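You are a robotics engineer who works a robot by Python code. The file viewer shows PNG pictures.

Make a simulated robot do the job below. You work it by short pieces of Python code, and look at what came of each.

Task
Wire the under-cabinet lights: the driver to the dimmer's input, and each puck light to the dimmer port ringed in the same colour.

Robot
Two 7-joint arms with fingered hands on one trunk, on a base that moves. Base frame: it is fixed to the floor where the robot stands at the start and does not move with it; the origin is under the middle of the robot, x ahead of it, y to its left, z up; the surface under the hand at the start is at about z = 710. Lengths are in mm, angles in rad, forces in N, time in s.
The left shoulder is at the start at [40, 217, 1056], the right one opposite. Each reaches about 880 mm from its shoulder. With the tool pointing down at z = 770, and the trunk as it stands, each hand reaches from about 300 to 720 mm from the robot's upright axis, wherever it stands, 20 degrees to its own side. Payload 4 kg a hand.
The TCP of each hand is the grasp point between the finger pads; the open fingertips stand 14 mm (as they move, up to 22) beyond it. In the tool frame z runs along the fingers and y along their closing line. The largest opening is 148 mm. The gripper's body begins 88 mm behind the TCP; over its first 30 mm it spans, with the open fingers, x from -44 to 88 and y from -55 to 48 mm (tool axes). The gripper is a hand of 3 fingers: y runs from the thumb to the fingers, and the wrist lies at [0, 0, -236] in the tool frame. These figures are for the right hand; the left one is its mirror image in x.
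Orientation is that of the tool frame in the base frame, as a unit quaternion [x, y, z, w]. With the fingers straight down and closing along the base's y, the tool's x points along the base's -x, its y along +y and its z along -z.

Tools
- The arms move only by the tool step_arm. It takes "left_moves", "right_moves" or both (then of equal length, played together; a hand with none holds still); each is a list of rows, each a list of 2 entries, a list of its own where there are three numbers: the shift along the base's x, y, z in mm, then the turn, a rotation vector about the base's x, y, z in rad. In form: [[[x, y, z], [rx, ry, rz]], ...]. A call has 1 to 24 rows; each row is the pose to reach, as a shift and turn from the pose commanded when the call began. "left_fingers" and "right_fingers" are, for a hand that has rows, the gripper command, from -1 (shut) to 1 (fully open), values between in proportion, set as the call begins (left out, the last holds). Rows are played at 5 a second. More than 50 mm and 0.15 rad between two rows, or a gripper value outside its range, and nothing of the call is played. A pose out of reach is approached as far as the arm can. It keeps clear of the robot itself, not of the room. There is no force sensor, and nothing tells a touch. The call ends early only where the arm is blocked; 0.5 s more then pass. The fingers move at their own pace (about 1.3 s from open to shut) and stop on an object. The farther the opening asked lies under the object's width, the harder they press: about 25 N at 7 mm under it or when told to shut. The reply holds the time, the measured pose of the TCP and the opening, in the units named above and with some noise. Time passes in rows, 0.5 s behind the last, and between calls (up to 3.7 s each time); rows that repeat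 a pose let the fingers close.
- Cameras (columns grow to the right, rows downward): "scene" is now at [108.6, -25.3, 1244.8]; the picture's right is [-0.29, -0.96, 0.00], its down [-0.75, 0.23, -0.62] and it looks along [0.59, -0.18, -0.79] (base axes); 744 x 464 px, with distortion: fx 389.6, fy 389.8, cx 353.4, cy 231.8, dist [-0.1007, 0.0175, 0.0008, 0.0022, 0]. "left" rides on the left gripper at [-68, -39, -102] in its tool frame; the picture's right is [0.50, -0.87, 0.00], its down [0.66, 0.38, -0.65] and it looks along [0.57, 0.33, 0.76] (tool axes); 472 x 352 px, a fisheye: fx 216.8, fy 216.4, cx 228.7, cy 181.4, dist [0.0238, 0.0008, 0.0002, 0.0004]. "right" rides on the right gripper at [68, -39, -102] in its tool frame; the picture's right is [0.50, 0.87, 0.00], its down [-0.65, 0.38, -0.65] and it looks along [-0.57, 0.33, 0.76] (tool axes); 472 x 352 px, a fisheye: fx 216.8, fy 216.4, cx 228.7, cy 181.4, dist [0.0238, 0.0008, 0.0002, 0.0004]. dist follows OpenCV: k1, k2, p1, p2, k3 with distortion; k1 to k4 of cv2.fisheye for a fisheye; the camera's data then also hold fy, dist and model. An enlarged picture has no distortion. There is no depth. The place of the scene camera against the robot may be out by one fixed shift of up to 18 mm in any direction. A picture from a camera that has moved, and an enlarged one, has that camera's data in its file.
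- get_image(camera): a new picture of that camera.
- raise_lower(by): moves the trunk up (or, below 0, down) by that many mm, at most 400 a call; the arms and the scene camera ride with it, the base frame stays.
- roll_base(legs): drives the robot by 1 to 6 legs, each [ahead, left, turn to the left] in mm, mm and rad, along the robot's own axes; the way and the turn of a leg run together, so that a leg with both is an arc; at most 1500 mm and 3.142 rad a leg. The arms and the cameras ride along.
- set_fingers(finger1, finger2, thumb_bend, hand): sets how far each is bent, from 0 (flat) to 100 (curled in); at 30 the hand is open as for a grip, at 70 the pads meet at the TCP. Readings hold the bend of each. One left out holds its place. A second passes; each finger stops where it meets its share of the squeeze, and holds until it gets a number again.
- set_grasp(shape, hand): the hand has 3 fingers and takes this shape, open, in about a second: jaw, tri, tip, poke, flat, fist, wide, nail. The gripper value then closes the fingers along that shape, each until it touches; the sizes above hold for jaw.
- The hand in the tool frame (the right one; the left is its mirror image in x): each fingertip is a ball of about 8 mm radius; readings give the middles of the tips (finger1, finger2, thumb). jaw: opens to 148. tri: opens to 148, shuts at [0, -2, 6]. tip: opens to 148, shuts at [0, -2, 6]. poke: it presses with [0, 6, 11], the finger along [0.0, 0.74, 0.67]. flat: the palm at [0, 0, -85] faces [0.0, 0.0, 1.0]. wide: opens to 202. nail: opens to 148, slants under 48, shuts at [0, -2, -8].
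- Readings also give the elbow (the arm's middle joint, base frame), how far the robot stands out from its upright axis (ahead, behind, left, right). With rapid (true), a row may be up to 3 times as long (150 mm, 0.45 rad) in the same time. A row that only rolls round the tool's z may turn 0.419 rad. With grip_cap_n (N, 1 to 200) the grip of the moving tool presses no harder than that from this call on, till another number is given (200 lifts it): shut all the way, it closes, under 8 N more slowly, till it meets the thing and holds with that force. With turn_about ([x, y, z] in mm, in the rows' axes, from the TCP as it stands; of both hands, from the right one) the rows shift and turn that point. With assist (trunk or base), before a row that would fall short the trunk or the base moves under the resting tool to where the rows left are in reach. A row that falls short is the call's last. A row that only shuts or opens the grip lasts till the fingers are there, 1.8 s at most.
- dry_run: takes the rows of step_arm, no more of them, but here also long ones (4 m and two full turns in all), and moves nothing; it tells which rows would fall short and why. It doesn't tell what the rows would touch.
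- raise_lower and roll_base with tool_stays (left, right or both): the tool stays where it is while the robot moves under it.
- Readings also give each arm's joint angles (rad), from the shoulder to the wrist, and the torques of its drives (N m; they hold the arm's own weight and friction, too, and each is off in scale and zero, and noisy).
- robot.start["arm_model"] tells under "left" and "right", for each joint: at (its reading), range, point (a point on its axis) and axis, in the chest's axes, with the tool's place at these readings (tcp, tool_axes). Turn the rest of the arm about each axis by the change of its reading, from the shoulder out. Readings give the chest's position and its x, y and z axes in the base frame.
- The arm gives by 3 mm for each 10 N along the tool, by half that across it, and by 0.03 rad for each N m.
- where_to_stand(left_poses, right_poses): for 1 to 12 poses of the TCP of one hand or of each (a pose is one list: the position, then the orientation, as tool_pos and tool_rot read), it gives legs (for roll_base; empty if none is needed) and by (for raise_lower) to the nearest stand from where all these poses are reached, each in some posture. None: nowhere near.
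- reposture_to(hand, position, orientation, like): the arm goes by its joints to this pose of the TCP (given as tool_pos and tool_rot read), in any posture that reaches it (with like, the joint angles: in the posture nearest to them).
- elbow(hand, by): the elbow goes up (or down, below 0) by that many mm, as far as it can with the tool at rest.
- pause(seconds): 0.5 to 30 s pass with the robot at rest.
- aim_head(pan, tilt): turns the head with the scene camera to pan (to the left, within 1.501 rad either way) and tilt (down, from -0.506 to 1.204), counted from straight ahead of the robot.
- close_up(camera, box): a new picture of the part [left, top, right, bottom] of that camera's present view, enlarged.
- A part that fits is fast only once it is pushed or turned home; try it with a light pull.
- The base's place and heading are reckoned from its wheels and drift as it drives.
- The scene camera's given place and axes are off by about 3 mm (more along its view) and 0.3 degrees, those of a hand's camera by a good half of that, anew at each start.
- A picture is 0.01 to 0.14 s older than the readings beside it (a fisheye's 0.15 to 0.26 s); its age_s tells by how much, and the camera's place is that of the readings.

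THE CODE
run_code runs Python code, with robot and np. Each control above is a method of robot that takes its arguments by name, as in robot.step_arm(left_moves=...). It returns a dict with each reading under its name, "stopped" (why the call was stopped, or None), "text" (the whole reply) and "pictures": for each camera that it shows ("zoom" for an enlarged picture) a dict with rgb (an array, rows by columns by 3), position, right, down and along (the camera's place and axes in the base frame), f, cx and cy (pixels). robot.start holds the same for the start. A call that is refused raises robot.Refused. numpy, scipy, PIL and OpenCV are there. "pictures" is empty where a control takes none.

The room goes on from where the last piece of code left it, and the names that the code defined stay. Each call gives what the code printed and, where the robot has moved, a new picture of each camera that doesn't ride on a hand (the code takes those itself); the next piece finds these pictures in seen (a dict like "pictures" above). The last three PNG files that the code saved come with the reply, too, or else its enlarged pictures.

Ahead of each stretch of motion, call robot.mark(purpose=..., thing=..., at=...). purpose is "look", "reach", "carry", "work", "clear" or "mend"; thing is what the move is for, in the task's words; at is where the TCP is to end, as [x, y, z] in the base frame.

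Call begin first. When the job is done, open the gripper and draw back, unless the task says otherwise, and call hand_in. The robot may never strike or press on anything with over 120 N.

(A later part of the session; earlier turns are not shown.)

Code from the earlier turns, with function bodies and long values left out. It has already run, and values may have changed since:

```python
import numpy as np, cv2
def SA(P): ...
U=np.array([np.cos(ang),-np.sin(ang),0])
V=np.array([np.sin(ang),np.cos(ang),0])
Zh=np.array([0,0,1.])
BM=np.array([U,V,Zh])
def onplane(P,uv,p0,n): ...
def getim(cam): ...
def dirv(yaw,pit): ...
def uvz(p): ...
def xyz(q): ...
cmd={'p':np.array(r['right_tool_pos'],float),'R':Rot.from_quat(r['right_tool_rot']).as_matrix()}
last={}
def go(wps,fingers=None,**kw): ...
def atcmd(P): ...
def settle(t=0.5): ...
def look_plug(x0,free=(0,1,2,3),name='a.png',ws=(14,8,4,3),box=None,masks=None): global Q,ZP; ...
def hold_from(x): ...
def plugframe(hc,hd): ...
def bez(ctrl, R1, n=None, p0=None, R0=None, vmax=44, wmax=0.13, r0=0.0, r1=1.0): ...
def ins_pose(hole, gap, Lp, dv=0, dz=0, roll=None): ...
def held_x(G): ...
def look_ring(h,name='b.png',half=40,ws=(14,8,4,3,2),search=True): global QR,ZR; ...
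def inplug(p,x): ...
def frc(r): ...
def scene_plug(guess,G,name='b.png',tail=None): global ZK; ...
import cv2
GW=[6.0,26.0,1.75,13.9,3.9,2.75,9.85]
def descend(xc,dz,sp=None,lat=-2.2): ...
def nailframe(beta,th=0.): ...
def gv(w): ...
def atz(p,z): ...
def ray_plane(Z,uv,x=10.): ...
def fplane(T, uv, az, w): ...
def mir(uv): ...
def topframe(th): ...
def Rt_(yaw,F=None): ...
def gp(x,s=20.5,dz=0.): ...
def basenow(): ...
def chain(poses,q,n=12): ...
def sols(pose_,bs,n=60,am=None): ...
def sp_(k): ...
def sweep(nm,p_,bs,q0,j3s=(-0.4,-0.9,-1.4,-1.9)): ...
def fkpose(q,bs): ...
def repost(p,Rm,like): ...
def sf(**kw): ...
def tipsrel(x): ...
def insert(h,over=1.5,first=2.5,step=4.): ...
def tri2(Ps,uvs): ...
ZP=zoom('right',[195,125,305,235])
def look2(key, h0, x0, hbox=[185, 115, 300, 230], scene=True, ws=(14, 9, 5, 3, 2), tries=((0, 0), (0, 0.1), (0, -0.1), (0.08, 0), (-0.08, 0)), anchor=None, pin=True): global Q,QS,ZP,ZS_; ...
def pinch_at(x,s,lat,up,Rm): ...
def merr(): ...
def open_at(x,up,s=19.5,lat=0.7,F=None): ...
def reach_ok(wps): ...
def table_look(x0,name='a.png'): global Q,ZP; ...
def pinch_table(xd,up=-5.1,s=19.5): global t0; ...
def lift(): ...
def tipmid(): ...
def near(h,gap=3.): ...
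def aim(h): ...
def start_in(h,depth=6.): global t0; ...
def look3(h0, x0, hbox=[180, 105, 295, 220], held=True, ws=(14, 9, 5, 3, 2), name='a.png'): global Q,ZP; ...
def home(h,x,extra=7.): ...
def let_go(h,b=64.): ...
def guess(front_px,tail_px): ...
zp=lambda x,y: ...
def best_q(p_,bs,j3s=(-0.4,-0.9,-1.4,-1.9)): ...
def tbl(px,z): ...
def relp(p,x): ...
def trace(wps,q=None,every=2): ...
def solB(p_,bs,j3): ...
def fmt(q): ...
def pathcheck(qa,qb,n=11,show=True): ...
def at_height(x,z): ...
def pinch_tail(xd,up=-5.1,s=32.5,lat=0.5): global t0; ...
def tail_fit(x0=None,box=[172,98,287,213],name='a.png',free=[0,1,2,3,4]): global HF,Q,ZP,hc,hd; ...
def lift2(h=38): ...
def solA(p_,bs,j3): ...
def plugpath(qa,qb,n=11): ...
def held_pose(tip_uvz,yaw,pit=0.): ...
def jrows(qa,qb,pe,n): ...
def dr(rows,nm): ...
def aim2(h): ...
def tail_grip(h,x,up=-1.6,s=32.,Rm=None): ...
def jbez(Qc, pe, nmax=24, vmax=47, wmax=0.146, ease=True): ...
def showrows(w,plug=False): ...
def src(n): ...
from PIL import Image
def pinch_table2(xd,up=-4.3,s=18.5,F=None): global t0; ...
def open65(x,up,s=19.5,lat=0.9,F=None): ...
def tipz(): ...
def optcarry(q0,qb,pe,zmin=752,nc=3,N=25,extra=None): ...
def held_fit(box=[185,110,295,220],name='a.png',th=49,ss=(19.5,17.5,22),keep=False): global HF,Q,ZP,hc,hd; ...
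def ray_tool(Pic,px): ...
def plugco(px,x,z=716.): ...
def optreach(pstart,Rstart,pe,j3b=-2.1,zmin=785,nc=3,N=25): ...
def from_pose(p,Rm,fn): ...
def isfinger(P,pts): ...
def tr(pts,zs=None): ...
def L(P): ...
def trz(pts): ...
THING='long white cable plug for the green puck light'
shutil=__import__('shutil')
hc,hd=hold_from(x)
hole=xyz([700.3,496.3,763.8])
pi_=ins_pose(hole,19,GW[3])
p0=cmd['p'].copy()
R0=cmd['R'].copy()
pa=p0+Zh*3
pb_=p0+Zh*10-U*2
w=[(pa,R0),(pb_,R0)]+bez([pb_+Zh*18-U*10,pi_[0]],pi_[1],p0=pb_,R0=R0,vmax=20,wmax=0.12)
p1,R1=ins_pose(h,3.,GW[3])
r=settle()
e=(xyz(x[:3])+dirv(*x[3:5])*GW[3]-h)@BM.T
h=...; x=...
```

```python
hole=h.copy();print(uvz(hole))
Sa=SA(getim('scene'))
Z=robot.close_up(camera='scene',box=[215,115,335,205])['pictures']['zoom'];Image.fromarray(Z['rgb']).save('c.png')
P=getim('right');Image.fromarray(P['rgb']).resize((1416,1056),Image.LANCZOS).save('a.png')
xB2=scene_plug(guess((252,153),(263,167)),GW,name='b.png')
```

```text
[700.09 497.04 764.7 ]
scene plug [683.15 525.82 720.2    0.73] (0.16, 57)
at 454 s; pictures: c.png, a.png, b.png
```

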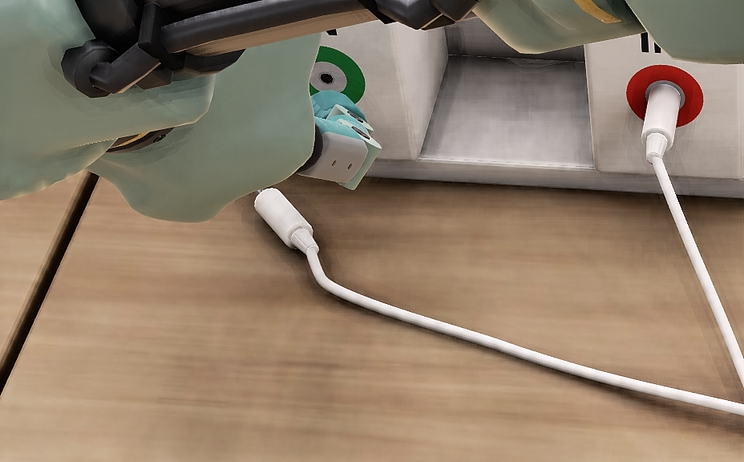

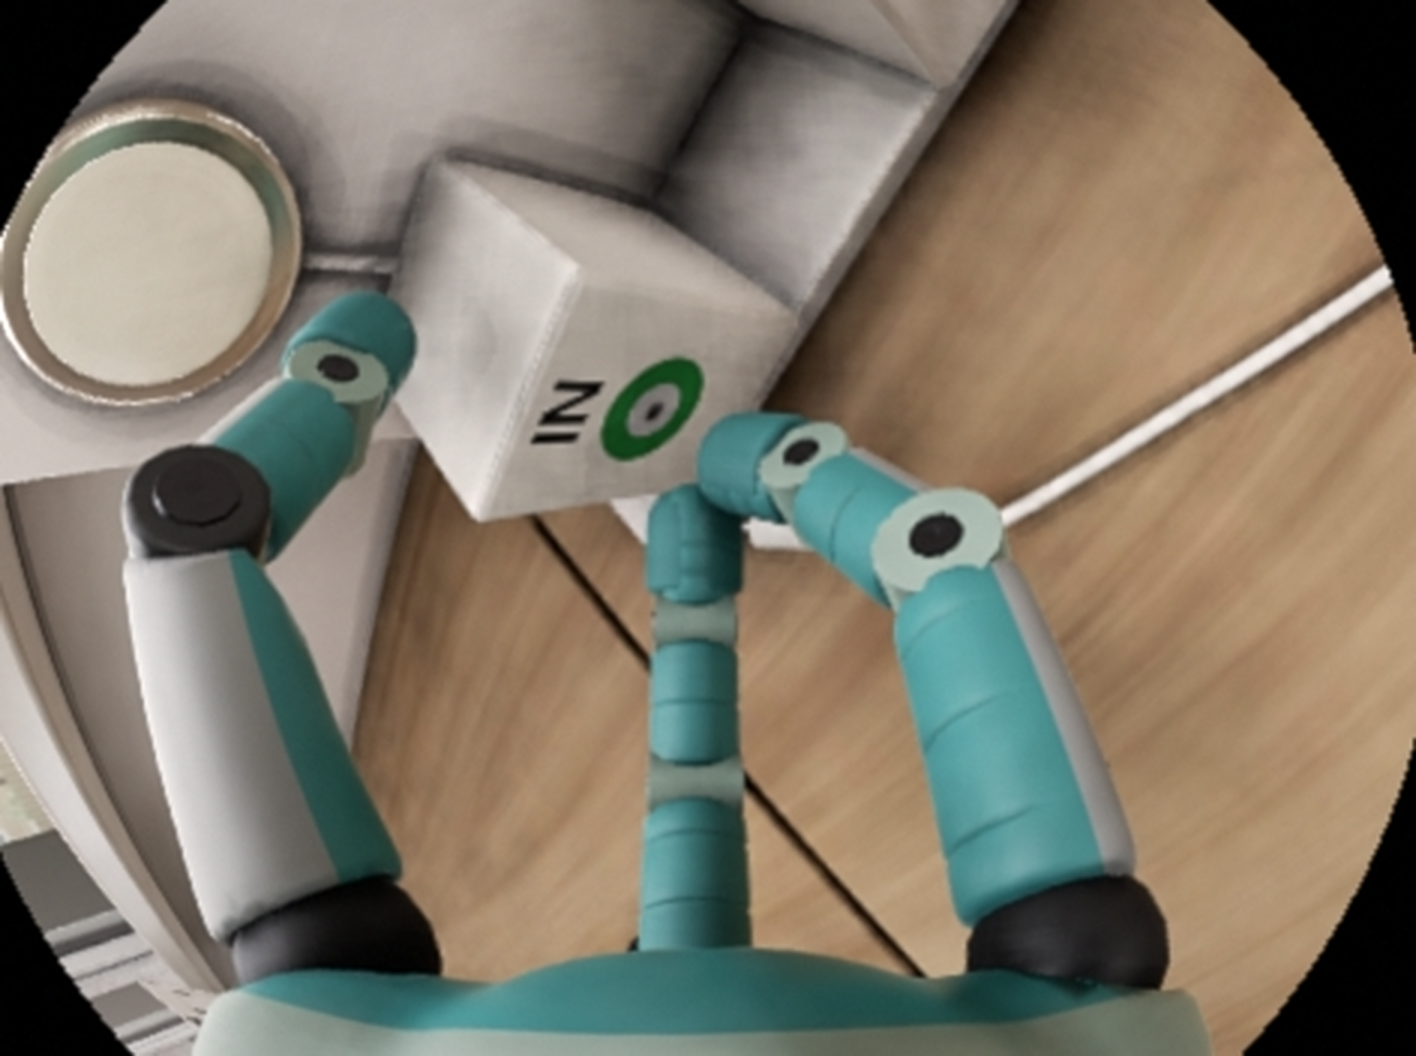

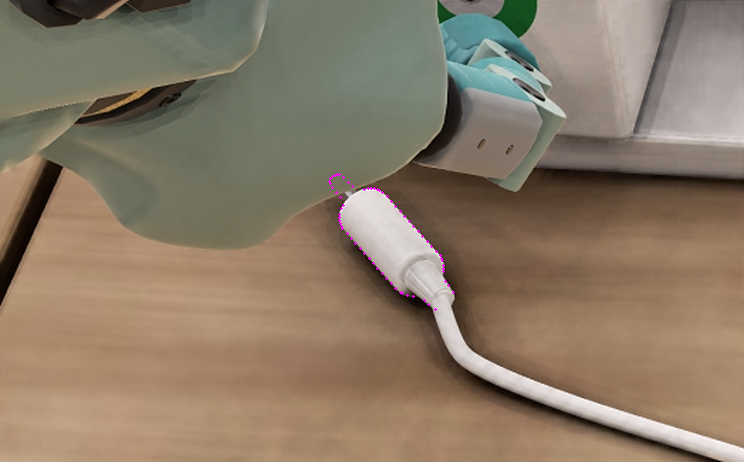

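```python
Qp=atcmd(P)
def tp_(px):
    n=cmd['R'][:,0];p=onplane(Qp,np.array(px,float)/3,cmd['p']+n*8.5,n);t=cmd['R'].T@(p-cmd['p']);t[0]=0;return t
tk1,tk2=tp_((338,367)),tp_((200,495));print(tk1,tk2)
for px in ((482,520),(580,268),(797,318)): print(uvz(onplane(Qp,np.array(px,float)/3,hole,U)))
F49=topframe(49)
xg=np.r_[xB2[0]-1.0,xB2[1]-4.0,718.3,xB2[3],0,GW]
tt=np.array(last['right_fingertips'][2]);tb=np.array([0,-35,-105.])
for dy in (0,.06):
  xx=xg.copy();xx[3]+=dy
  for up in (9.5,-1):
    p_,R_=open65(xx,up,s=19.5,F=F49);print(dy,up,[uvz(p_+R_@k).round().tolist() for k in (tt,tk1,(tk1+tk2)/2,tk2,tb)])
```

```text
[  0.   -67.74 -17.75] [  0.   -70.6  -52.16]
[700.09 524.43 801.61]
[700.09 466.24 802.82]
[700.09 467.24 730.6 ]
0 9.5 [[705.0, 543.0, 785.0], [691.0, 531.0, 801.0], [682.0, 523.0, 813.0], [673.0, 515.0, 826.0], [626.0, 473.0, 834.0]]
0 -1 [[705.0, 543.0, 775.0], [691.0, 531.0, 791.0], [682.0, 523.0, 803.0], [673.0, 515.0, 815.0], [626.0, 473.0, 823.0]]
0.06 9.5 [[704.0, 545.0, 785.0], [691.0, 532.0, 801.0], [682.0, 523.0, 813.0], [674.0, 515.0, 826.0], [629.0, 470.0, 834.0]]
0.06 -1 [[704.0, 545.0, 775.0], [691.0, 532.0, 791.0], [682.0, 523.0, 803.0], [674.0, 515.0, 815.0], [629.0, 470.0, 823.0]]
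at 454 s; pictures: none, as the robot has not moved
```

```python
ph,Rg=open65(xg,9.5,s=19.5,F=F49)
pm=ph-U*30+Zh*40-V*10
w=bez([cmd['p']-U*25+Zh*2,pm],Rg,r0=0.1);showrows(w);reach_ok(w+[(ph,Rg)]+[(ph-Zh*14,Rg)])
robot.mark(purpose='mend',thing=THING,at=[float(v) for v in ph])
r=go(w)
r=sf(finger1=65.,finger2=65.,thumb_bend=60)
assert last['right_fingertips'][2][1]>-32
r=go(bez([ph+Zh*18-U*4,ph],Rg,vmax=22));r=settle()
xd=table_look(xg);print(tipz())
```

```text
[[673, 492, 769], [673, 506, 769], [721, 495, 823]] 
   [[669, 492, 769], [669, 506, 770], [717, 498, 823]] 
   [[665, 492, 769], [664, 507, 770], [712, 504, 824]] 
   [[662, 493, 770], [658, 507, 770], [706, 511, 824]] 
   [[658, 493, 770], [652, 507, 771], [700, 517, 825]] 
   [[654, 494, 770], [647, 507, 771], [692, 523, 825]] 
   [[650, 495, 770], [641, 507, 771], [684, 528, 825]] 
   [[647, 496, 770], [637, 507, 771], [678, 532, 825]] 
   [[645, 497, 770], [635, 507, 771], [675, 533, 825]] 
t 456.3 stopped None | tcp uvz [639.42 500.73 778.1 ] meas-cmd [ 1.38  0.29 -0.15] rot err mrad [-1.19 -0.95 -0.67]
  bend [68.0, 69.0, 40.0] w 58.1 tips [[7.7, 4.1, 7.5], [-6.9, 4.0, 6.7], [0.1, -68.0, 6.6]]
  q [1.667, 0.283, -2.056, 1.536, 0.923, -0.871, -1.426] tq [30.7, -0.12, 5.96, -1.89, -0.27, 0.0, 0.19] elbow [ 473.13  127.17 1051.8 ] chest z 1032.6
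t 457.3 stopped None | tcp uvz [639.14 500.62 779.7 ] meas-cmd [1.1  0.18 1.45] rot err mrad [-1.19 -0.95 -0.67]
  bend [65.0, 65.0, 60.0] w 23.2 tips [[14.6, 6.7, 6.3], [-15.3, 8.2, 6.2], [-0.4, -27.1, 6.2]]
  q [1.669, 0.283, -2.056, 1.538, 0.925, -0.873, -1.426] tq [29.78, 0.06, 5.9, -1.66, -0.33, -0.04, 0.15] elbow [ 473.5   128.94 1056.4 ] chest z 1032.6
t 458.6 stopped None | tcp uvz [667.08 509.68 740.7 ] meas-cmd [-0.96 -0.76  2.45] rot err mrad [-3.37 -2.3  -1.83]
  bend [65.0, 65.0, 60.0] w 22.8 tips [[14.6, 6.7, 6.3], [-15.3, 8.2, 6.2], [-0.4, -27.1, 6.2]]
  q [1.581, 0.232, -2.072, 1.342, 0.887, -0.74, -1.522] tq [29.69, -0.04, 5.67, -1.69, -0.27, 0.07, 0.2] elbow [ 471.64  148.88 1023.1 ] chest z 1032.6
t 459.1 stopped None | tcp uvz [667.17 509.71 740.5 ] meas-cmd [-0.87 -0.72  2.25] rot err mrad [-1.19 -0.95 -0.67]
  bend [65.0, 65.0, 60.0] w 22.8 tips [[14.6, 6.7, 6.3], [-15.3, 8.2, 6.2], [-0.4, -27.1, 6.2]]
  q [1.581, 0.23, -2.07, 1.342, 0.885, -0.74, -1.52] tq [30.59, 0.01, 5.89, -1.33, -0.23, 0.02, 0.21] elbow [ 471.64  148.88 1023.1 ] chest z 1032.6
plug [683.37 522.84 717.8    0.73] change [ 1.22  1.02 -0.5  -0.  ] 0.19 67
  f1 [-19.33 -13.66  11.26]
  f2 [-20.4   16.24  10.19]
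  th [ 2.76  1.35 36.83]
[731.3, 730.2]
at 459 s; pictures: scene, a.png
```

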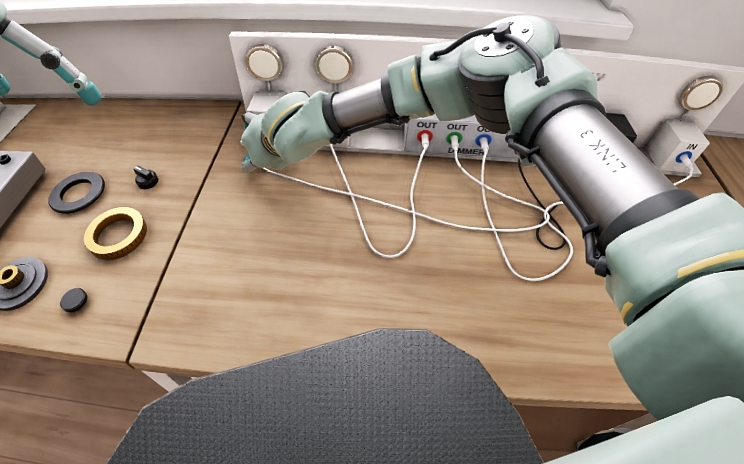

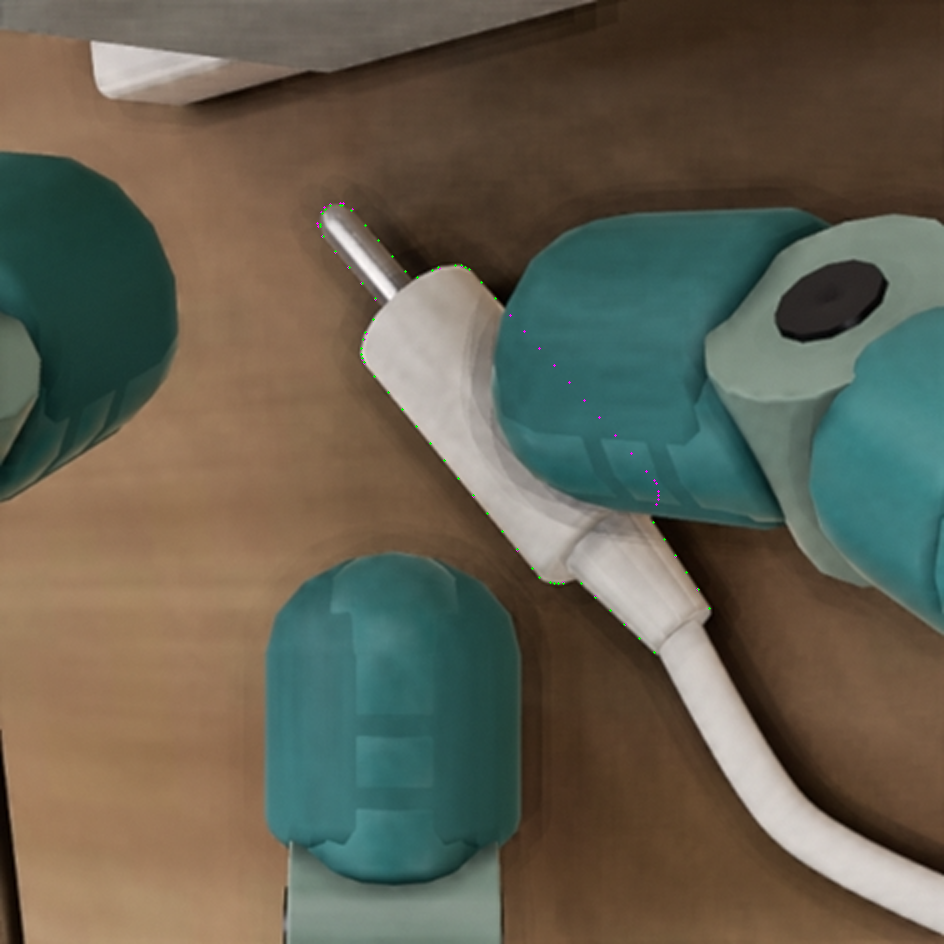

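```python
t0=np.array(last['right_joint torques']);e_h=merr();Zh0=ZP
p2=cmd['p']-Zh*13.2+dirv(xd[3],0)*0.5
r=go([(p2,cmd['R'],3.4)]);r=settle();print('F',frc(r),tipz())
x=xd.copy();x[:3]=uvz(xyz(xd[:3])+e_h-merr())
x=look_plug(x,ws=(14,8,4,2),box=[185,110,295,220]);tipsrel(x)
def shift(A,B,box):
    a=cv2.cvtColor(A['rgb'],cv2.COLOR_RGB2GRAY).astype(np.float32);b=cv2.cvtColor(B['rgb'],cv2.COLOR_RGB2GRAY).astype(np.float32)
    l,t,r_,bo=box;m=cv2.matchTemplate(b,a[t:bo,l:r_],cv2.TM_CCOEFF_NORMED);_,v,_,p=cv2.minMaxLoc(m);return p[0]-l,p[1]-t,round(v,2)
print('f1 shift px',shift(Zh0,ZP,(365,122,455,185)),'f2',shift(Zh0,ZP,(150,345,245,440)))
```

```text
t 460.6 stopped None | tcp uvz [669.12 508.88 728.2 ] meas-cmd [ 0.71 -1.89  3.15] rot err mrad [-0.79 -2.91 -2.4 ]
  bend [66.0, 66.0, 60.0] w 22.1 tips [[14.6, 8.2, 5.3], [-15.3, 8.2, 6.2], [-0.4, -27.1, 6.2]]
  q [1.553, 0.223, -2.068, 1.312, 0.859, -0.726, -1.522] tq [27.35, 0.06, 3.88, -0.8, 0.14, 0.14, 0.17] elbow [ 471.49  149.25 1012.3 ] chest z 1032.4
t 461.1 stopped None | tcp uvz [669.29 509.81 730.5 ] meas-cmd [ 0.88 -0.96  5.45] rot err mrad [-0.79 -2.91 -2.4 ]
  bend [65.0, 65.0, 60.0] w 23.4 tips [[14.0, 8.8, 5.6], [-15.1, 8.8, 6.9], [-0.4, -27.1, 6.2]]
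  q [1.553, 0.223, -2.068, 1.312, 0.859, -0.724, -1.522] tq [24.48, -0.27, 3.83, -0.78, 0.17, 0.08, 0.16] elbow [ 471.13  150.4  1011.6 ] chest z 1032.4
F [ 3.58  3.64 -8.97] [720.2, 719.3]
plug [682.03 522.28 714.7    0.73   0.  ] [0.21, 80] rel [20.03  0.44  1.26]
  f1 [-19.35 -13.56   0.03]
  f2 [-18.42  15.55  -0.82]
  th [ 4.63  0.88 26.73]
f1 shift px (-2, 3, 0.98) f2 (1, 1, 0.99)
at 461 s; pictures: scene, a.png
```

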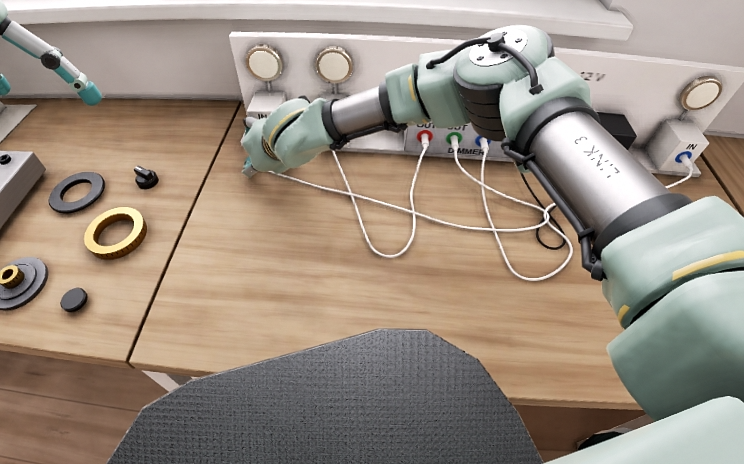

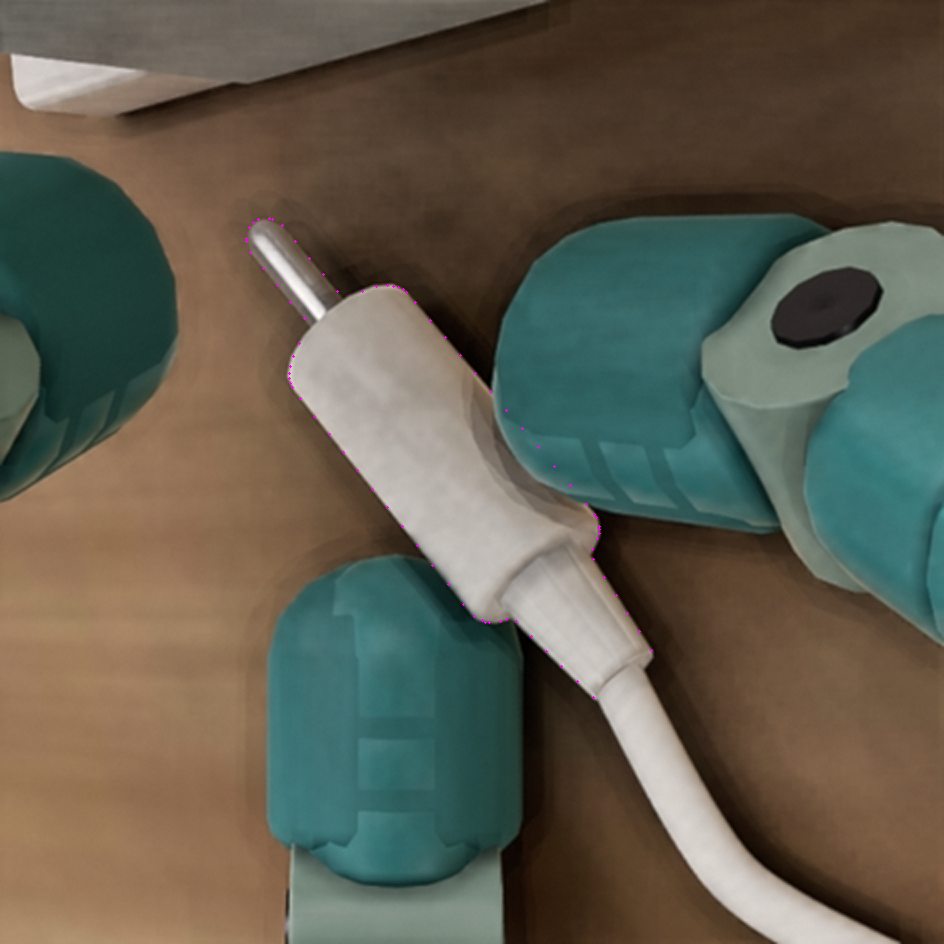

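```python
r=go([(cmd['p']+Zh*1.8,cmd['R'])]);print('F',frc(r),tipz())
r=sf(finger1=72,finger2=72);r=settle();print('F',frc(r),tipz())
hc,hd=hold_from(x);YAWP=-0.03
held_fit.__defaults__=([185,110,295,220],'a.png',49,(19,17,21),False)
x=held_fit();print(x[:5]);tipsrel(x)
print('plug z measured',x[2]+merr()[2])
```

```text
t 461.4 stopped None | tcp uvz [669.25 509.9  730.6 ] meas-cmd [ 0.84 -0.87  3.75] rot err mrad [-0.79 -2.91 -2.4 ]
  bend [65.0, 65.0, 60.0] w 23.5 tips [[14.0, 8.8, 5.6], [-15.1, 8.8, 6.9], [-0.4, -27.1, 6.2]]
  q [1.555, 0.223, -2.068, 1.312, 0.86, -0.726, -1.522] tq [25.6, 0.02, 3.51, -0.05, 0.25, 0.02, 0.17] elbow [ 468.94  150.49 1012.4 ] chest z 1032.4
F [ 0.59  0.47 -6.39] [720.3, 719.4]
t 462.2 stopped None | tcp uvz [669.16 511.48 728.7 ] meas-cmd [0.74 0.71 1.85] rot err mrad [-1.6  -2.72 -1.35]
  bend [67.0, 67.0, 60.0] w 19.3 tips [[13.0, 5.8, 7.9], [-11.8, 6.0, 7.0], [-0.4, -27.1, 6.2]]
  q [1.555, 0.223, -2.07, 1.314, 0.862, -0.726, -1.522] tq [29.84, 0.27, 5.18, -1.48, -0.27, 0.13, 0.16] elbow [ 467.25  149.6  1015.8 ] chest z 1032.4
t 462.7 stopped None | tcp uvz [669.19 511.39 728.7 ] meas-cmd [0.78 0.62 1.85] rot err mrad [-0.38 -1.14 -1.72]
  bend [67.0, 67.0, 60.0] w 18.9 tips [[12.0, 4.5, 7.7], [-11.8, 6.0, 7.0], [-0.4, -27.1, 6.2]]
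  q [1.553, 0.223, -2.07, 1.314, 0.862, -0.726, -1.522] tq [29.17, 0.29, 5.4, -1.27, -0.17, 0.0, 0.24] elbow [ 467.25  149.6  1015.8 ] chest z 1032.4
F [ 1.02  0.72 -1.97] [720.3, 719.6]
  cand 122 mid [-18.35   1.68  -0.11] dir [ 1.    0.   -0.02] tip [  1.65 -15.58  31.98] (0.21, 62)
  cand 122 mid [-18.35   1.68  -0.11] dir [ 1.    0.   -0.02] tip [  1.65 -15.58  31.98] (0.21, 62)
  cand 122 mid [-18.35   1.68  -0.11] dir [ 1.    0.   -0.02] tip [  1.65 -15.58  31.98] (0.21, 62)
[684.82 523.11 717.86   0.73  -0.02]
  f1 [-17.65 -10.22   0.23]
  f2 [-19.05  13.59  -0.46]
  th [ 1.57  2.1  25.4 ]
plug z measured 719.7173326308207
at 463 s; pictures: scene, a.png
```

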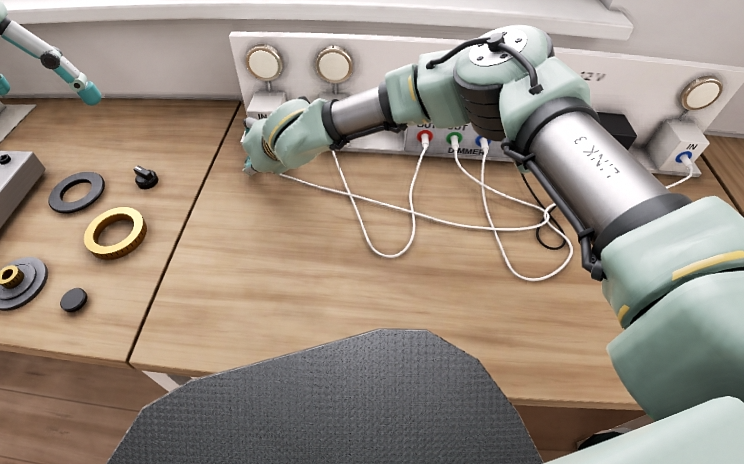

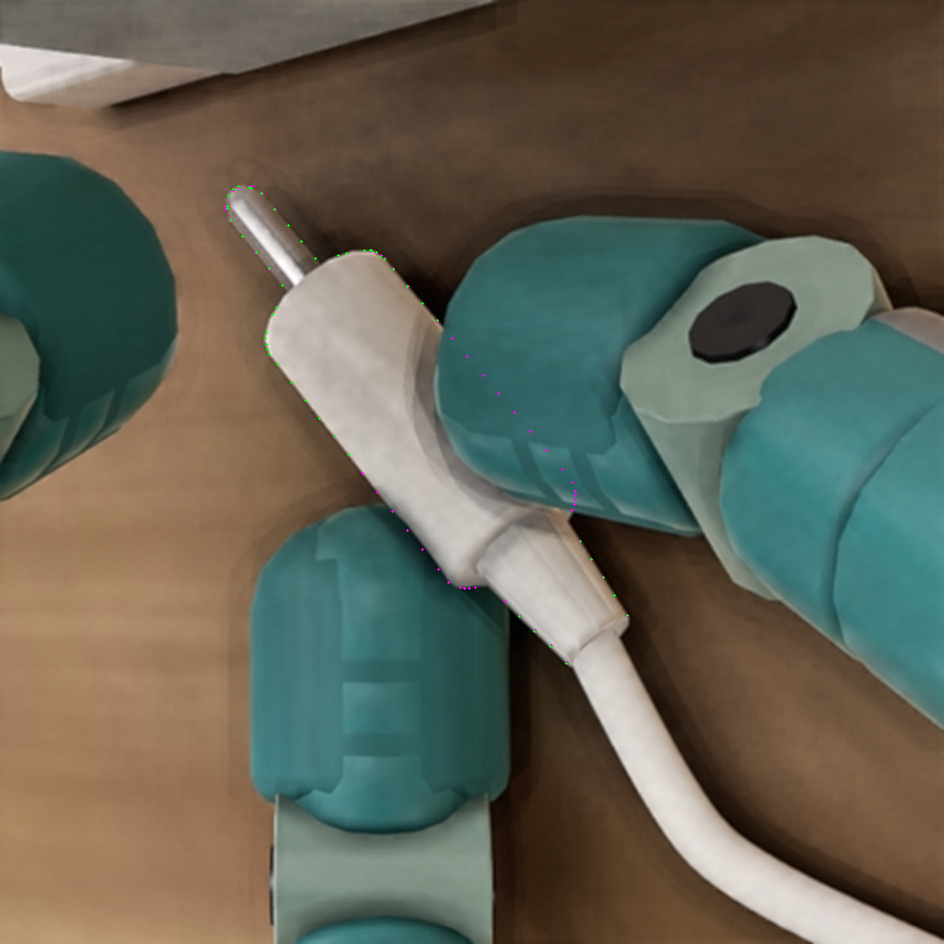

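```python
z0=cmd['p'][2];R0=cmd['R'].copy();p0=cmd['p'].copy()
pe,Re_=held_pose((667,497,x[2]+7),0.,x[4]);print(pe[2]-z0)
pa=p0+Zh*4
w=[(pa,R0)]+bez([pa+Zh*4-U*12,pe],Re_,p0=pa,R0=R0,vmax=14,wmax=0.11);showrows(w,True);reach_ok(w)
robot.mark(purpose='carry',thing=THING,at=[float(v) for v in hole-U*30])
r=go(w);r=settle()
x=held_fit();print(x[:5]);tipsrel(x);print(tipz())
```

```text
7.2370836761277815
   [[679, 504, 722], [662, 520, 722], [685, 526, 747]] [695. 532. 722.]
   [[677, 503, 723], [660, 521, 722], [684, 525, 748]] [694. 531. 722.]
   [[672, 502, 724], [657, 521, 723], [681, 524, 749]] [692. 529. 723.]
   [[666, 500, 725], [653, 520, 724], [677, 520, 750]] [688. 524. 724.]
   [[660, 498, 725], [649, 519, 725], [673, 517, 750]] [685. 520. 725.]
   [[654, 495, 726], [645, 517, 725], [669, 513, 750]] [681. 514. 725.]
   [[648, 492, 726], [641, 515, 725], [664, 508, 751]] [676. 509. 725.]
   [[642, 490, 726], [638, 513, 725], [660, 504, 751]] [672. 503. 725.]
   [[637, 488, 726], [635, 511, 725], [656, 500, 751]] [668. 499. 725.]
   [[635, 487, 726], [634, 511, 725], [655, 499, 750]] [667. 497. 725.]
t 465.2 stopped None | tcp uvz [632.91 498.43 734.1 ] meas-cmd [ 0.26 -0.36  0.02] rot err mrad [ 0.05  3.38 -3.54]
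  bend [66.0, 66.0, 60.0] w 19.6 tips [[12.1, 6.0, 7.9], [-11.9, 6.4, 7.7], [-0.4, -27.1, 6.2]]
  q [1.511, -0.04, -1.986, 1.213, 1.257, -1.609, -0.74] tq [29.38, -0.48, 4.88, -1.45, -0.41, -0.66, 0.21] elbow [ 433.97  240.54 1000.9 ] chest z 1030.9
t 465.7 stopped None | tcp uvz [632.81 498.4  733.8 ] meas-cmd [ 0.16 -0.39 -0.28] rot err mrad [ 0.05  3.38 -3.54]
  bend [66.0, 66.0, 60.0] w 19.6 tips [[12.1, 6.0, 7.9], [-11.9, 6.4, 7.7], [-0.4, -27.1, 6.2]]
  q [1.511, -0.04, -1.986, 1.211, 1.258, -1.609, -0.74] tq [29.84, 0.02, 5.55, -1.05, -0.43, -0.47, 0.12] elbow [ 433.97  240.54 1000.9 ] chest z 1030.9
  cand 108 mid [-18.28   1.65  -0.05] dir [ 1.    0.04 -0.05] tip [  0.61 -13.76  33.09] (0.23, 57)
  cand 108 mid [-18.29   1.65  -0.04] dir [ 1.    0.04 -0.05] tip [  0.61 -13.77  33.09] (0.23, 57)
  cand 108 mid [-18.29   1.65  -0.04] dir [ 1.    0.04 -0.05] tip [  0.61 -13.77  33.09] (0.23, 57)
[652.77 497.61 723.44   0.03  -0.05]
  f1 [-18.51 -10.35   0.02]
  f2 [-18.06  13.65  -0.13]
  th [ 1.05  1.42 27.11]
[724.1, 723.9]
at 466 s; pictures: scene, a.png
```

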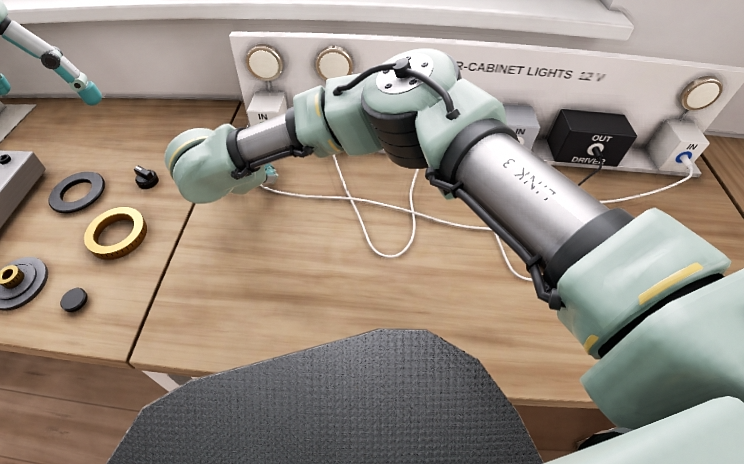

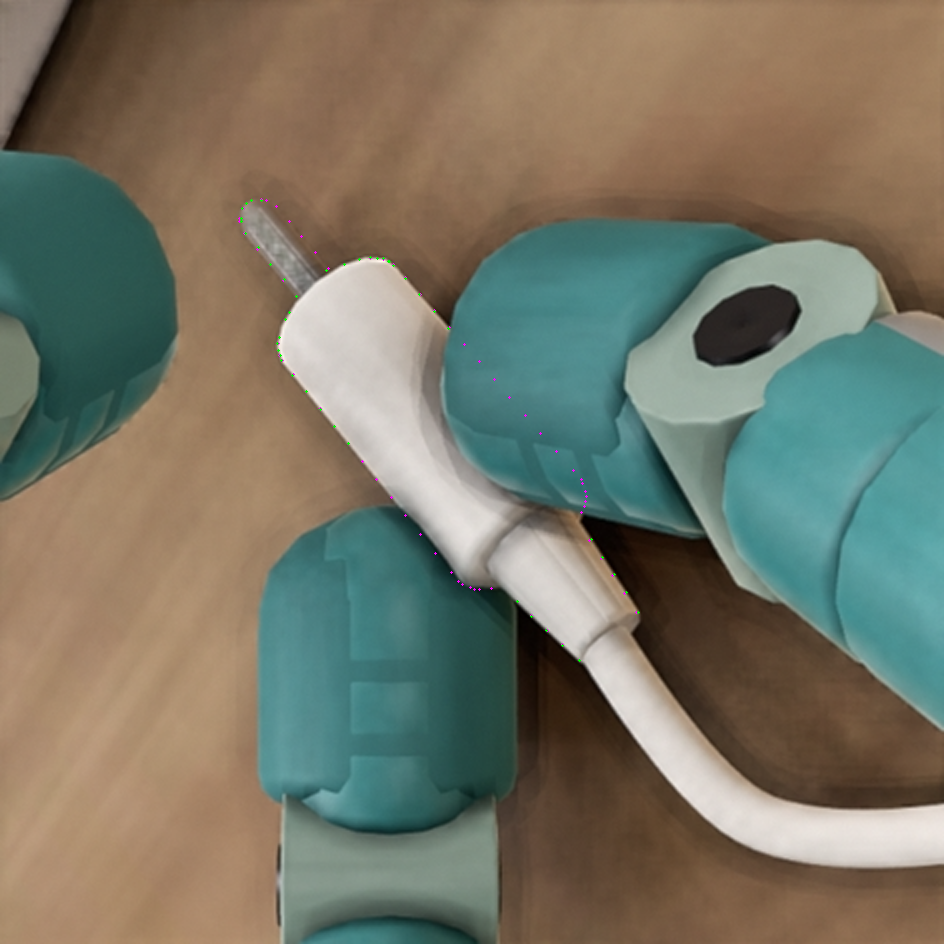

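```python
r=sf(thumb_bend=38)
YAWP=-0.04
x=held_fit();m=inplug(tipmid(),x);print(m)
shutil.copy('a.png','b.png')
if m[2]+1.7*(m[1]-1.1)<2.0:
    p1,R1=ins_pose(hole,4.5,GW[3]);p0=cmd['p'].copy()
    w=bez([p0+Zh*(p1-p0)[2]*1.0-U*2,p1-U*22,p1],R1,vmax=22);showrows(w,True);reach_ok(w)
    tp=np.array(last['right_fingertips'][2]);T=np.array([uvz(p+Rm@tp) for p,Rm,_ in w]);assert np.all((T[:,0]<690)|(T[:,2]>812)),T
    r=go(w);r=settle()
    h,x=aim(hole)
```

```text
t 466.6 stopped None | tcp uvz [632.79 498.71 734.3 ] meas-cmd [ 0.14 -0.08  0.22] rot err mrad [ 0.05  3.38 -3.54]
  bend [66.0, 66.0, 40.0] w 59.5 tips [[12.1, 6.0, 7.9], [-11.9, 6.4, 7.7], [0.1, -67.4, 6.2]]
  q [1.511, -0.042, -1.986, 1.211, 1.258, -1.611, -0.74] tq [29.65, 0.12, 5.05, -1.69, -0.5, -0.44, 0.23] elbow [ 433.97  240.54 1000.9 ] chest z 1030.9
  cand 100 mid [-18.27   1.68  -0.08] dir [ 1.    0.04 -0.05] tip [  0.56 -13.65  33.16] (0.26, 56)
  cand 100 mid [-18.27   1.68  -0.08] dir [ 1.    0.04 -0.05] tip [  0.56 -13.65  33.16] (0.26, 56)
  cand 100 mid [-18.27   1.67  -0.07] dir [ 1.    0.04 -0.05] tip [  0.56 -13.65  33.17] (0.26, 56)
[-18.27   1.68  -0.08]
   [[634, 487, 731], [634, 511, 730], [681, 498, 787]] [666. 498. 729.]
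   [[635, 487, 746], [635, 511, 746], [681, 498, 803]] [667. 498. 745.]
   [[644, 487, 762], [644, 511, 762], [689, 498, 821]] [676. 497. 762.]
   [[658, 487, 765], [658, 511, 764], [702, 497, 823]] [690. 497. 765.]
   [[663, 487, 765], [664, 511, 765], [707, 497, 824]] [696. 497. 765.]
t 468.1 stopped None | tcp uvz [660.79 500.37 775.9 ] meas-cmd [-0.29  1.46  1.59] rot err mrad [-6.85  2.59  1.11]
  bend [66.0, 66.0, 40.0] w 59.7 tips [[12.1, 6.0, 7.9], [-11.9, 6.4, 7.7], [0.1, -67.4, 6.2]]
  q [1.555, -0.051, -1.96, 1.138, 1.271, -1.625, -0.796] tq [30.06, 0.32, 4.86, -1.94, -0.59, -0.38, 0.09] elbow [ 433.43  243.77 1017.3 ] chest z 1030.9
t 468.9 stopped None | tcp uvz [661.05 500.25 775.8 ] meas-cmd [-0.03  1.35  1.49] rot err mrad [-6.85  2.59  1.11]
  bend [66.0, 66.0, 40.0] w 59.7 tips [[12.1, 6.0, 7.9], [-11.9, 6.4, 7.7], [0.1, -67.4, 6.2]]
  q [1.555, -0.051, -1.96, 1.138, 1.269, -1.625, -0.796] tq [31.19, 0.15, 4.86, -1.65, -0.5, -0.54, 0.23] elbow [ 433.43  243.77 1017.3 ] chest z 1030.9
  cand 136 mid [-18.65   0.97   1.7 ] dir [1.   0.05 0.03] tip [ -0.5  -14.62  32.89] (0.14, 60)
  cand 122 mid [-18.08   1.84   0.15] dir [ 1.    0.08 -0.03] tip [ -0.74 -13.82  32.79] (0.19, 60)
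  cand 120 mid [-18.06   1.89   0.08] dir [ 1.    0.09 -0.04] tip [ -0.76 -13.77  32.81] (0.2, 60)
ring [-0.   -1.73 -0.82] 0.13 68
TIP-HOLE [-4.07  2.78  1.75] yaw,pitch [0.59 4.76]
at 470 s; pictures: scene, b.png, a.png
```

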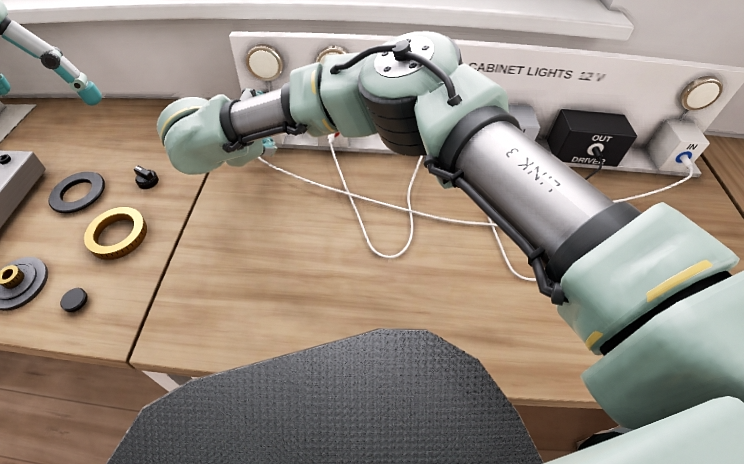

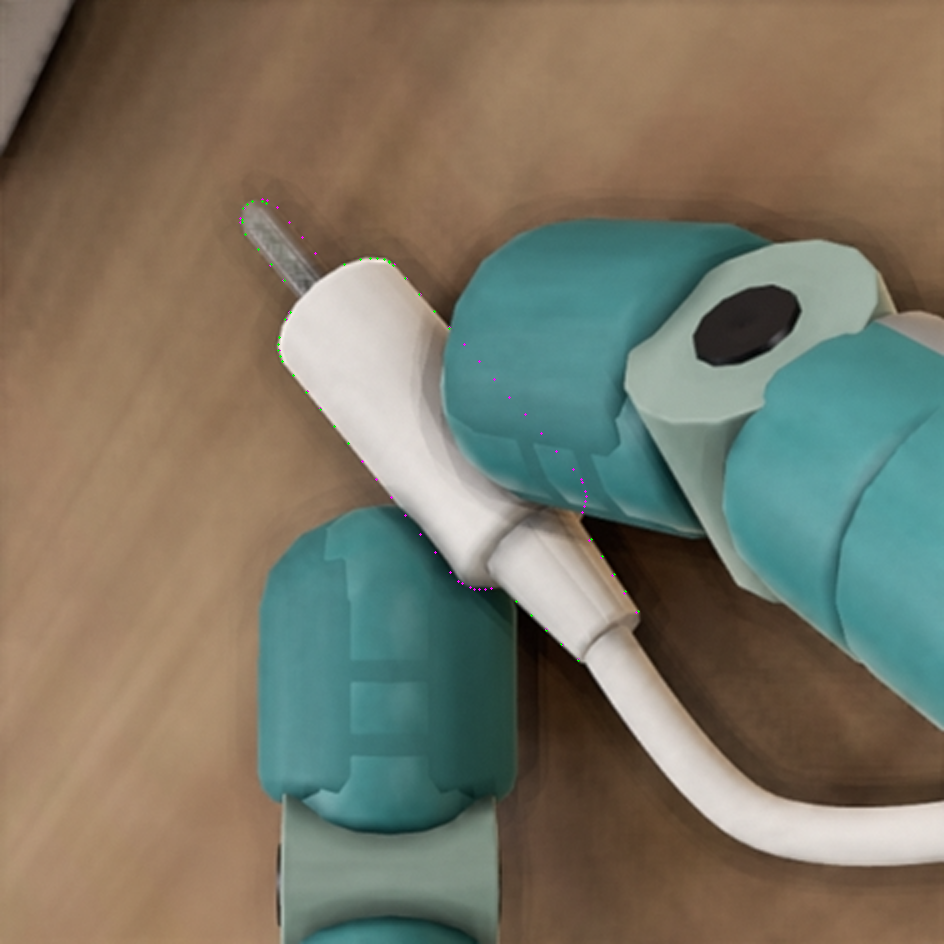

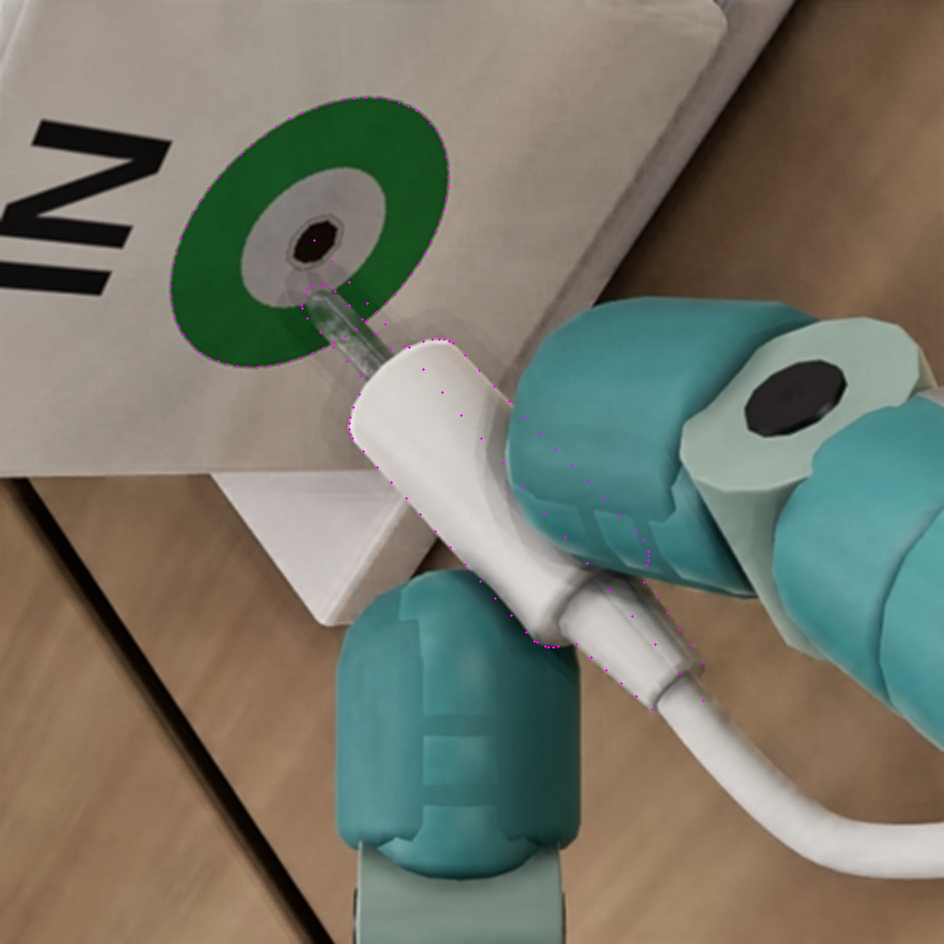

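```python
tipb=hc+hd*13.9
hd=topframe(49)@np.array([1,0.06,0.01]);hd/=np.linalg.norm(hd);hc=tipb-hd*13.9;HF=plugframe(hc,hd)
p1,R1=ins_pose(h,2.3,GW[3]);print((p1-cmd['p'])@BM.T)
r=go([(p1,R1,3.5)]);r=settle()
YAWP=-0.06
h,x=aim(h)
```

```text
[ 2.43 -2.04  0.46]
t 474.5 stopped None | tcp uvz [664.57 497.68 775.5 ] meas-cmd [1.06 0.82 0.73] rot err mrad [-4.73 -3.74  1.69]
  bend [67.0, 67.0, 40.0] w 59.5 tips [[11.7, 5.9, 7.8], [-11.5, 7.6, 7.4], [0.1, -67.4, 6.2]]
  q [1.559, -0.047, -1.929, 1.098, 1.326, -1.613, -0.853] tq [31.45, 0.1, 5.34, -1.42, -0.42, -0.33, 0.04] elbow [ 435.38  243.48 1018.9 ] chest z 1030.9
t 475.3 stopped None | tcp uvz [664.83 497.57 775.6 ] meas-cmd [1.32 0.71 0.83] rot err mrad [-2.18 -3.33  2.83]
  bend [70.0, 70.0, 40.0] w 56.3 tips [[5.7, 2.7, 7.1], [-6.4, 2.8, 6.4], [0.1, -67.4, 6.2]]
  q [1.559, -0.047, -1.929, 1.098, 1.326, -1.611, -0.853] tq [31.17, 0.33, 4.74, -1.62, -0.35, -0.5, 0.19] elbow [ 435.38  243.48 1018.9 ] chest z 1030.9
  cand 52 mid [-17.13   1.15  -0.53] dir [0.98 0.04 0.17] tip [ -0.34 -21.62  26.01] (0.14, 23)
  cand 51 mid [-22.23   1.15   5.9 ] dir [ 1.    0.09 -0.03] tip [ -2.37 -15.64  38.36] (0.17, 24)
  cand 51 mid [-20.56   1.09   2.76] dir [ 1.    0.05 -0.06] tip [ -1.14 -16.14  35.71] (0.17, 24)
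ring [-0.38  0.59 -0.23] 0.08 65
TIP-HOLE [-2.45 -0.73 10.03] yaw,pitch [-1.3   9.14]
at 475 s; pictures: scene, a.png
```

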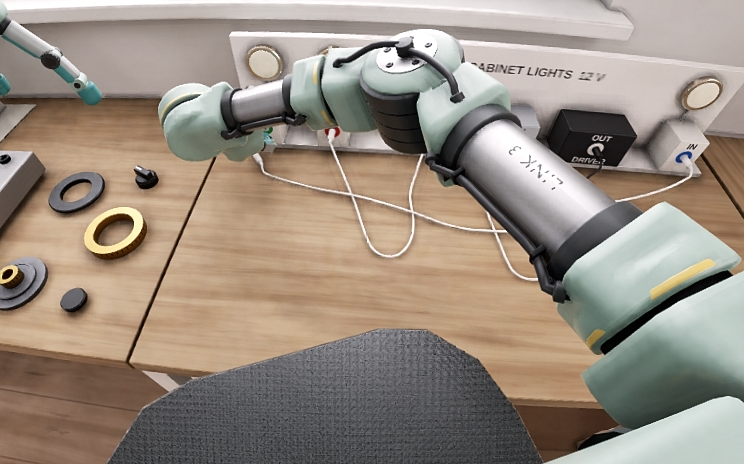

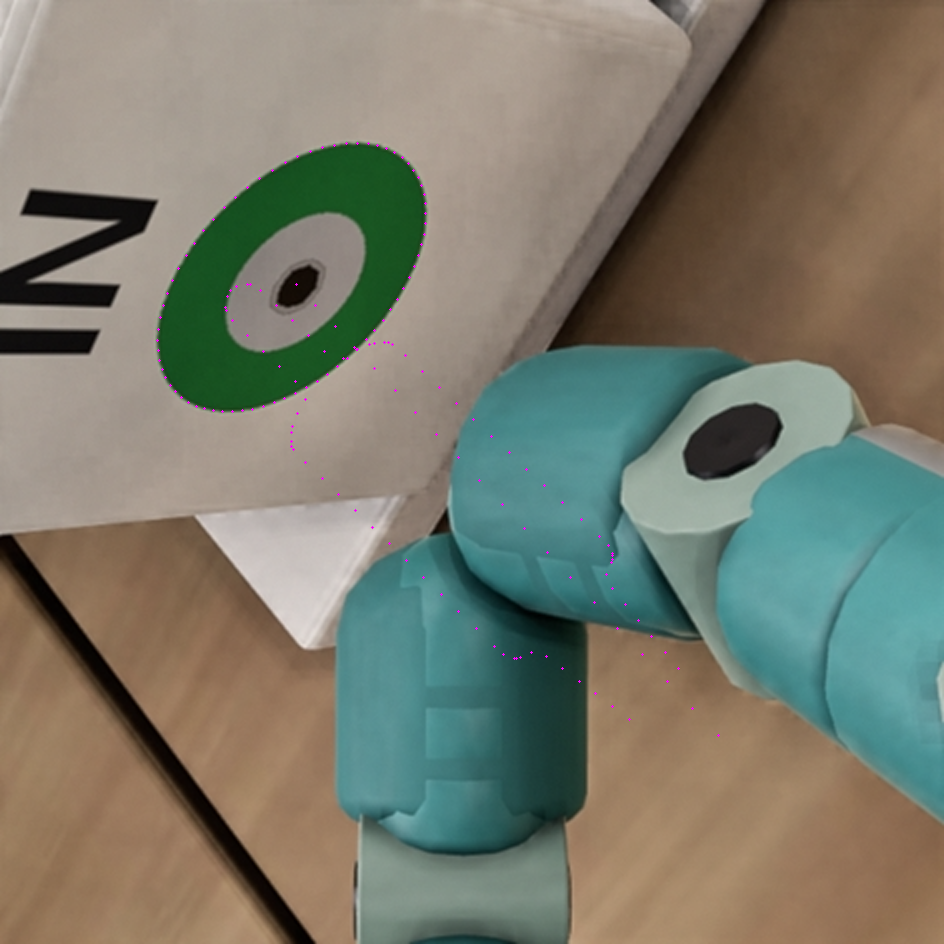

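```python
S=getim('scene');Sa=SA(S)
Z=robot.close_up(camera='scene',box=[215,115,335,205])['pictures']['zoom'];Image.fromarray(Z['rgb']).save('c.png')
Image.fromarray(S['rgb']).resize((1488,928),Image.LANCZOS).save('s.png')
xB2=scene_plug(guess((256,154),(263,168)),GW,name='b.png')
print(tr([(263,172),(290,184),(350,198),(412,212),(460,225),(495,228),(545,212)]).round())
print(tr([(160,178),(146,232),(146,215),(105,190),(185,240),(215,160)]).round())
```

```text
scene plug [676.76 519.65 720.2    0.6 ] (0.3, 48)
[[633. 495. 716.]
 [606. 437. 716.]
 [580. 324. 716.]
 [556. 214. 716.]
 [534. 133. 716.]
 [533.  73. 716.]
 [578. -23. 716.]]
[[603. 692. 716.]
 [473. 665. 716.]
 [510. 681. 716.]
 [564. 791. 716.]
 [463. 589. 716.]
 [660. 599. 716.]]
at 475 s; pictures: c.png, s.png, b.png
```

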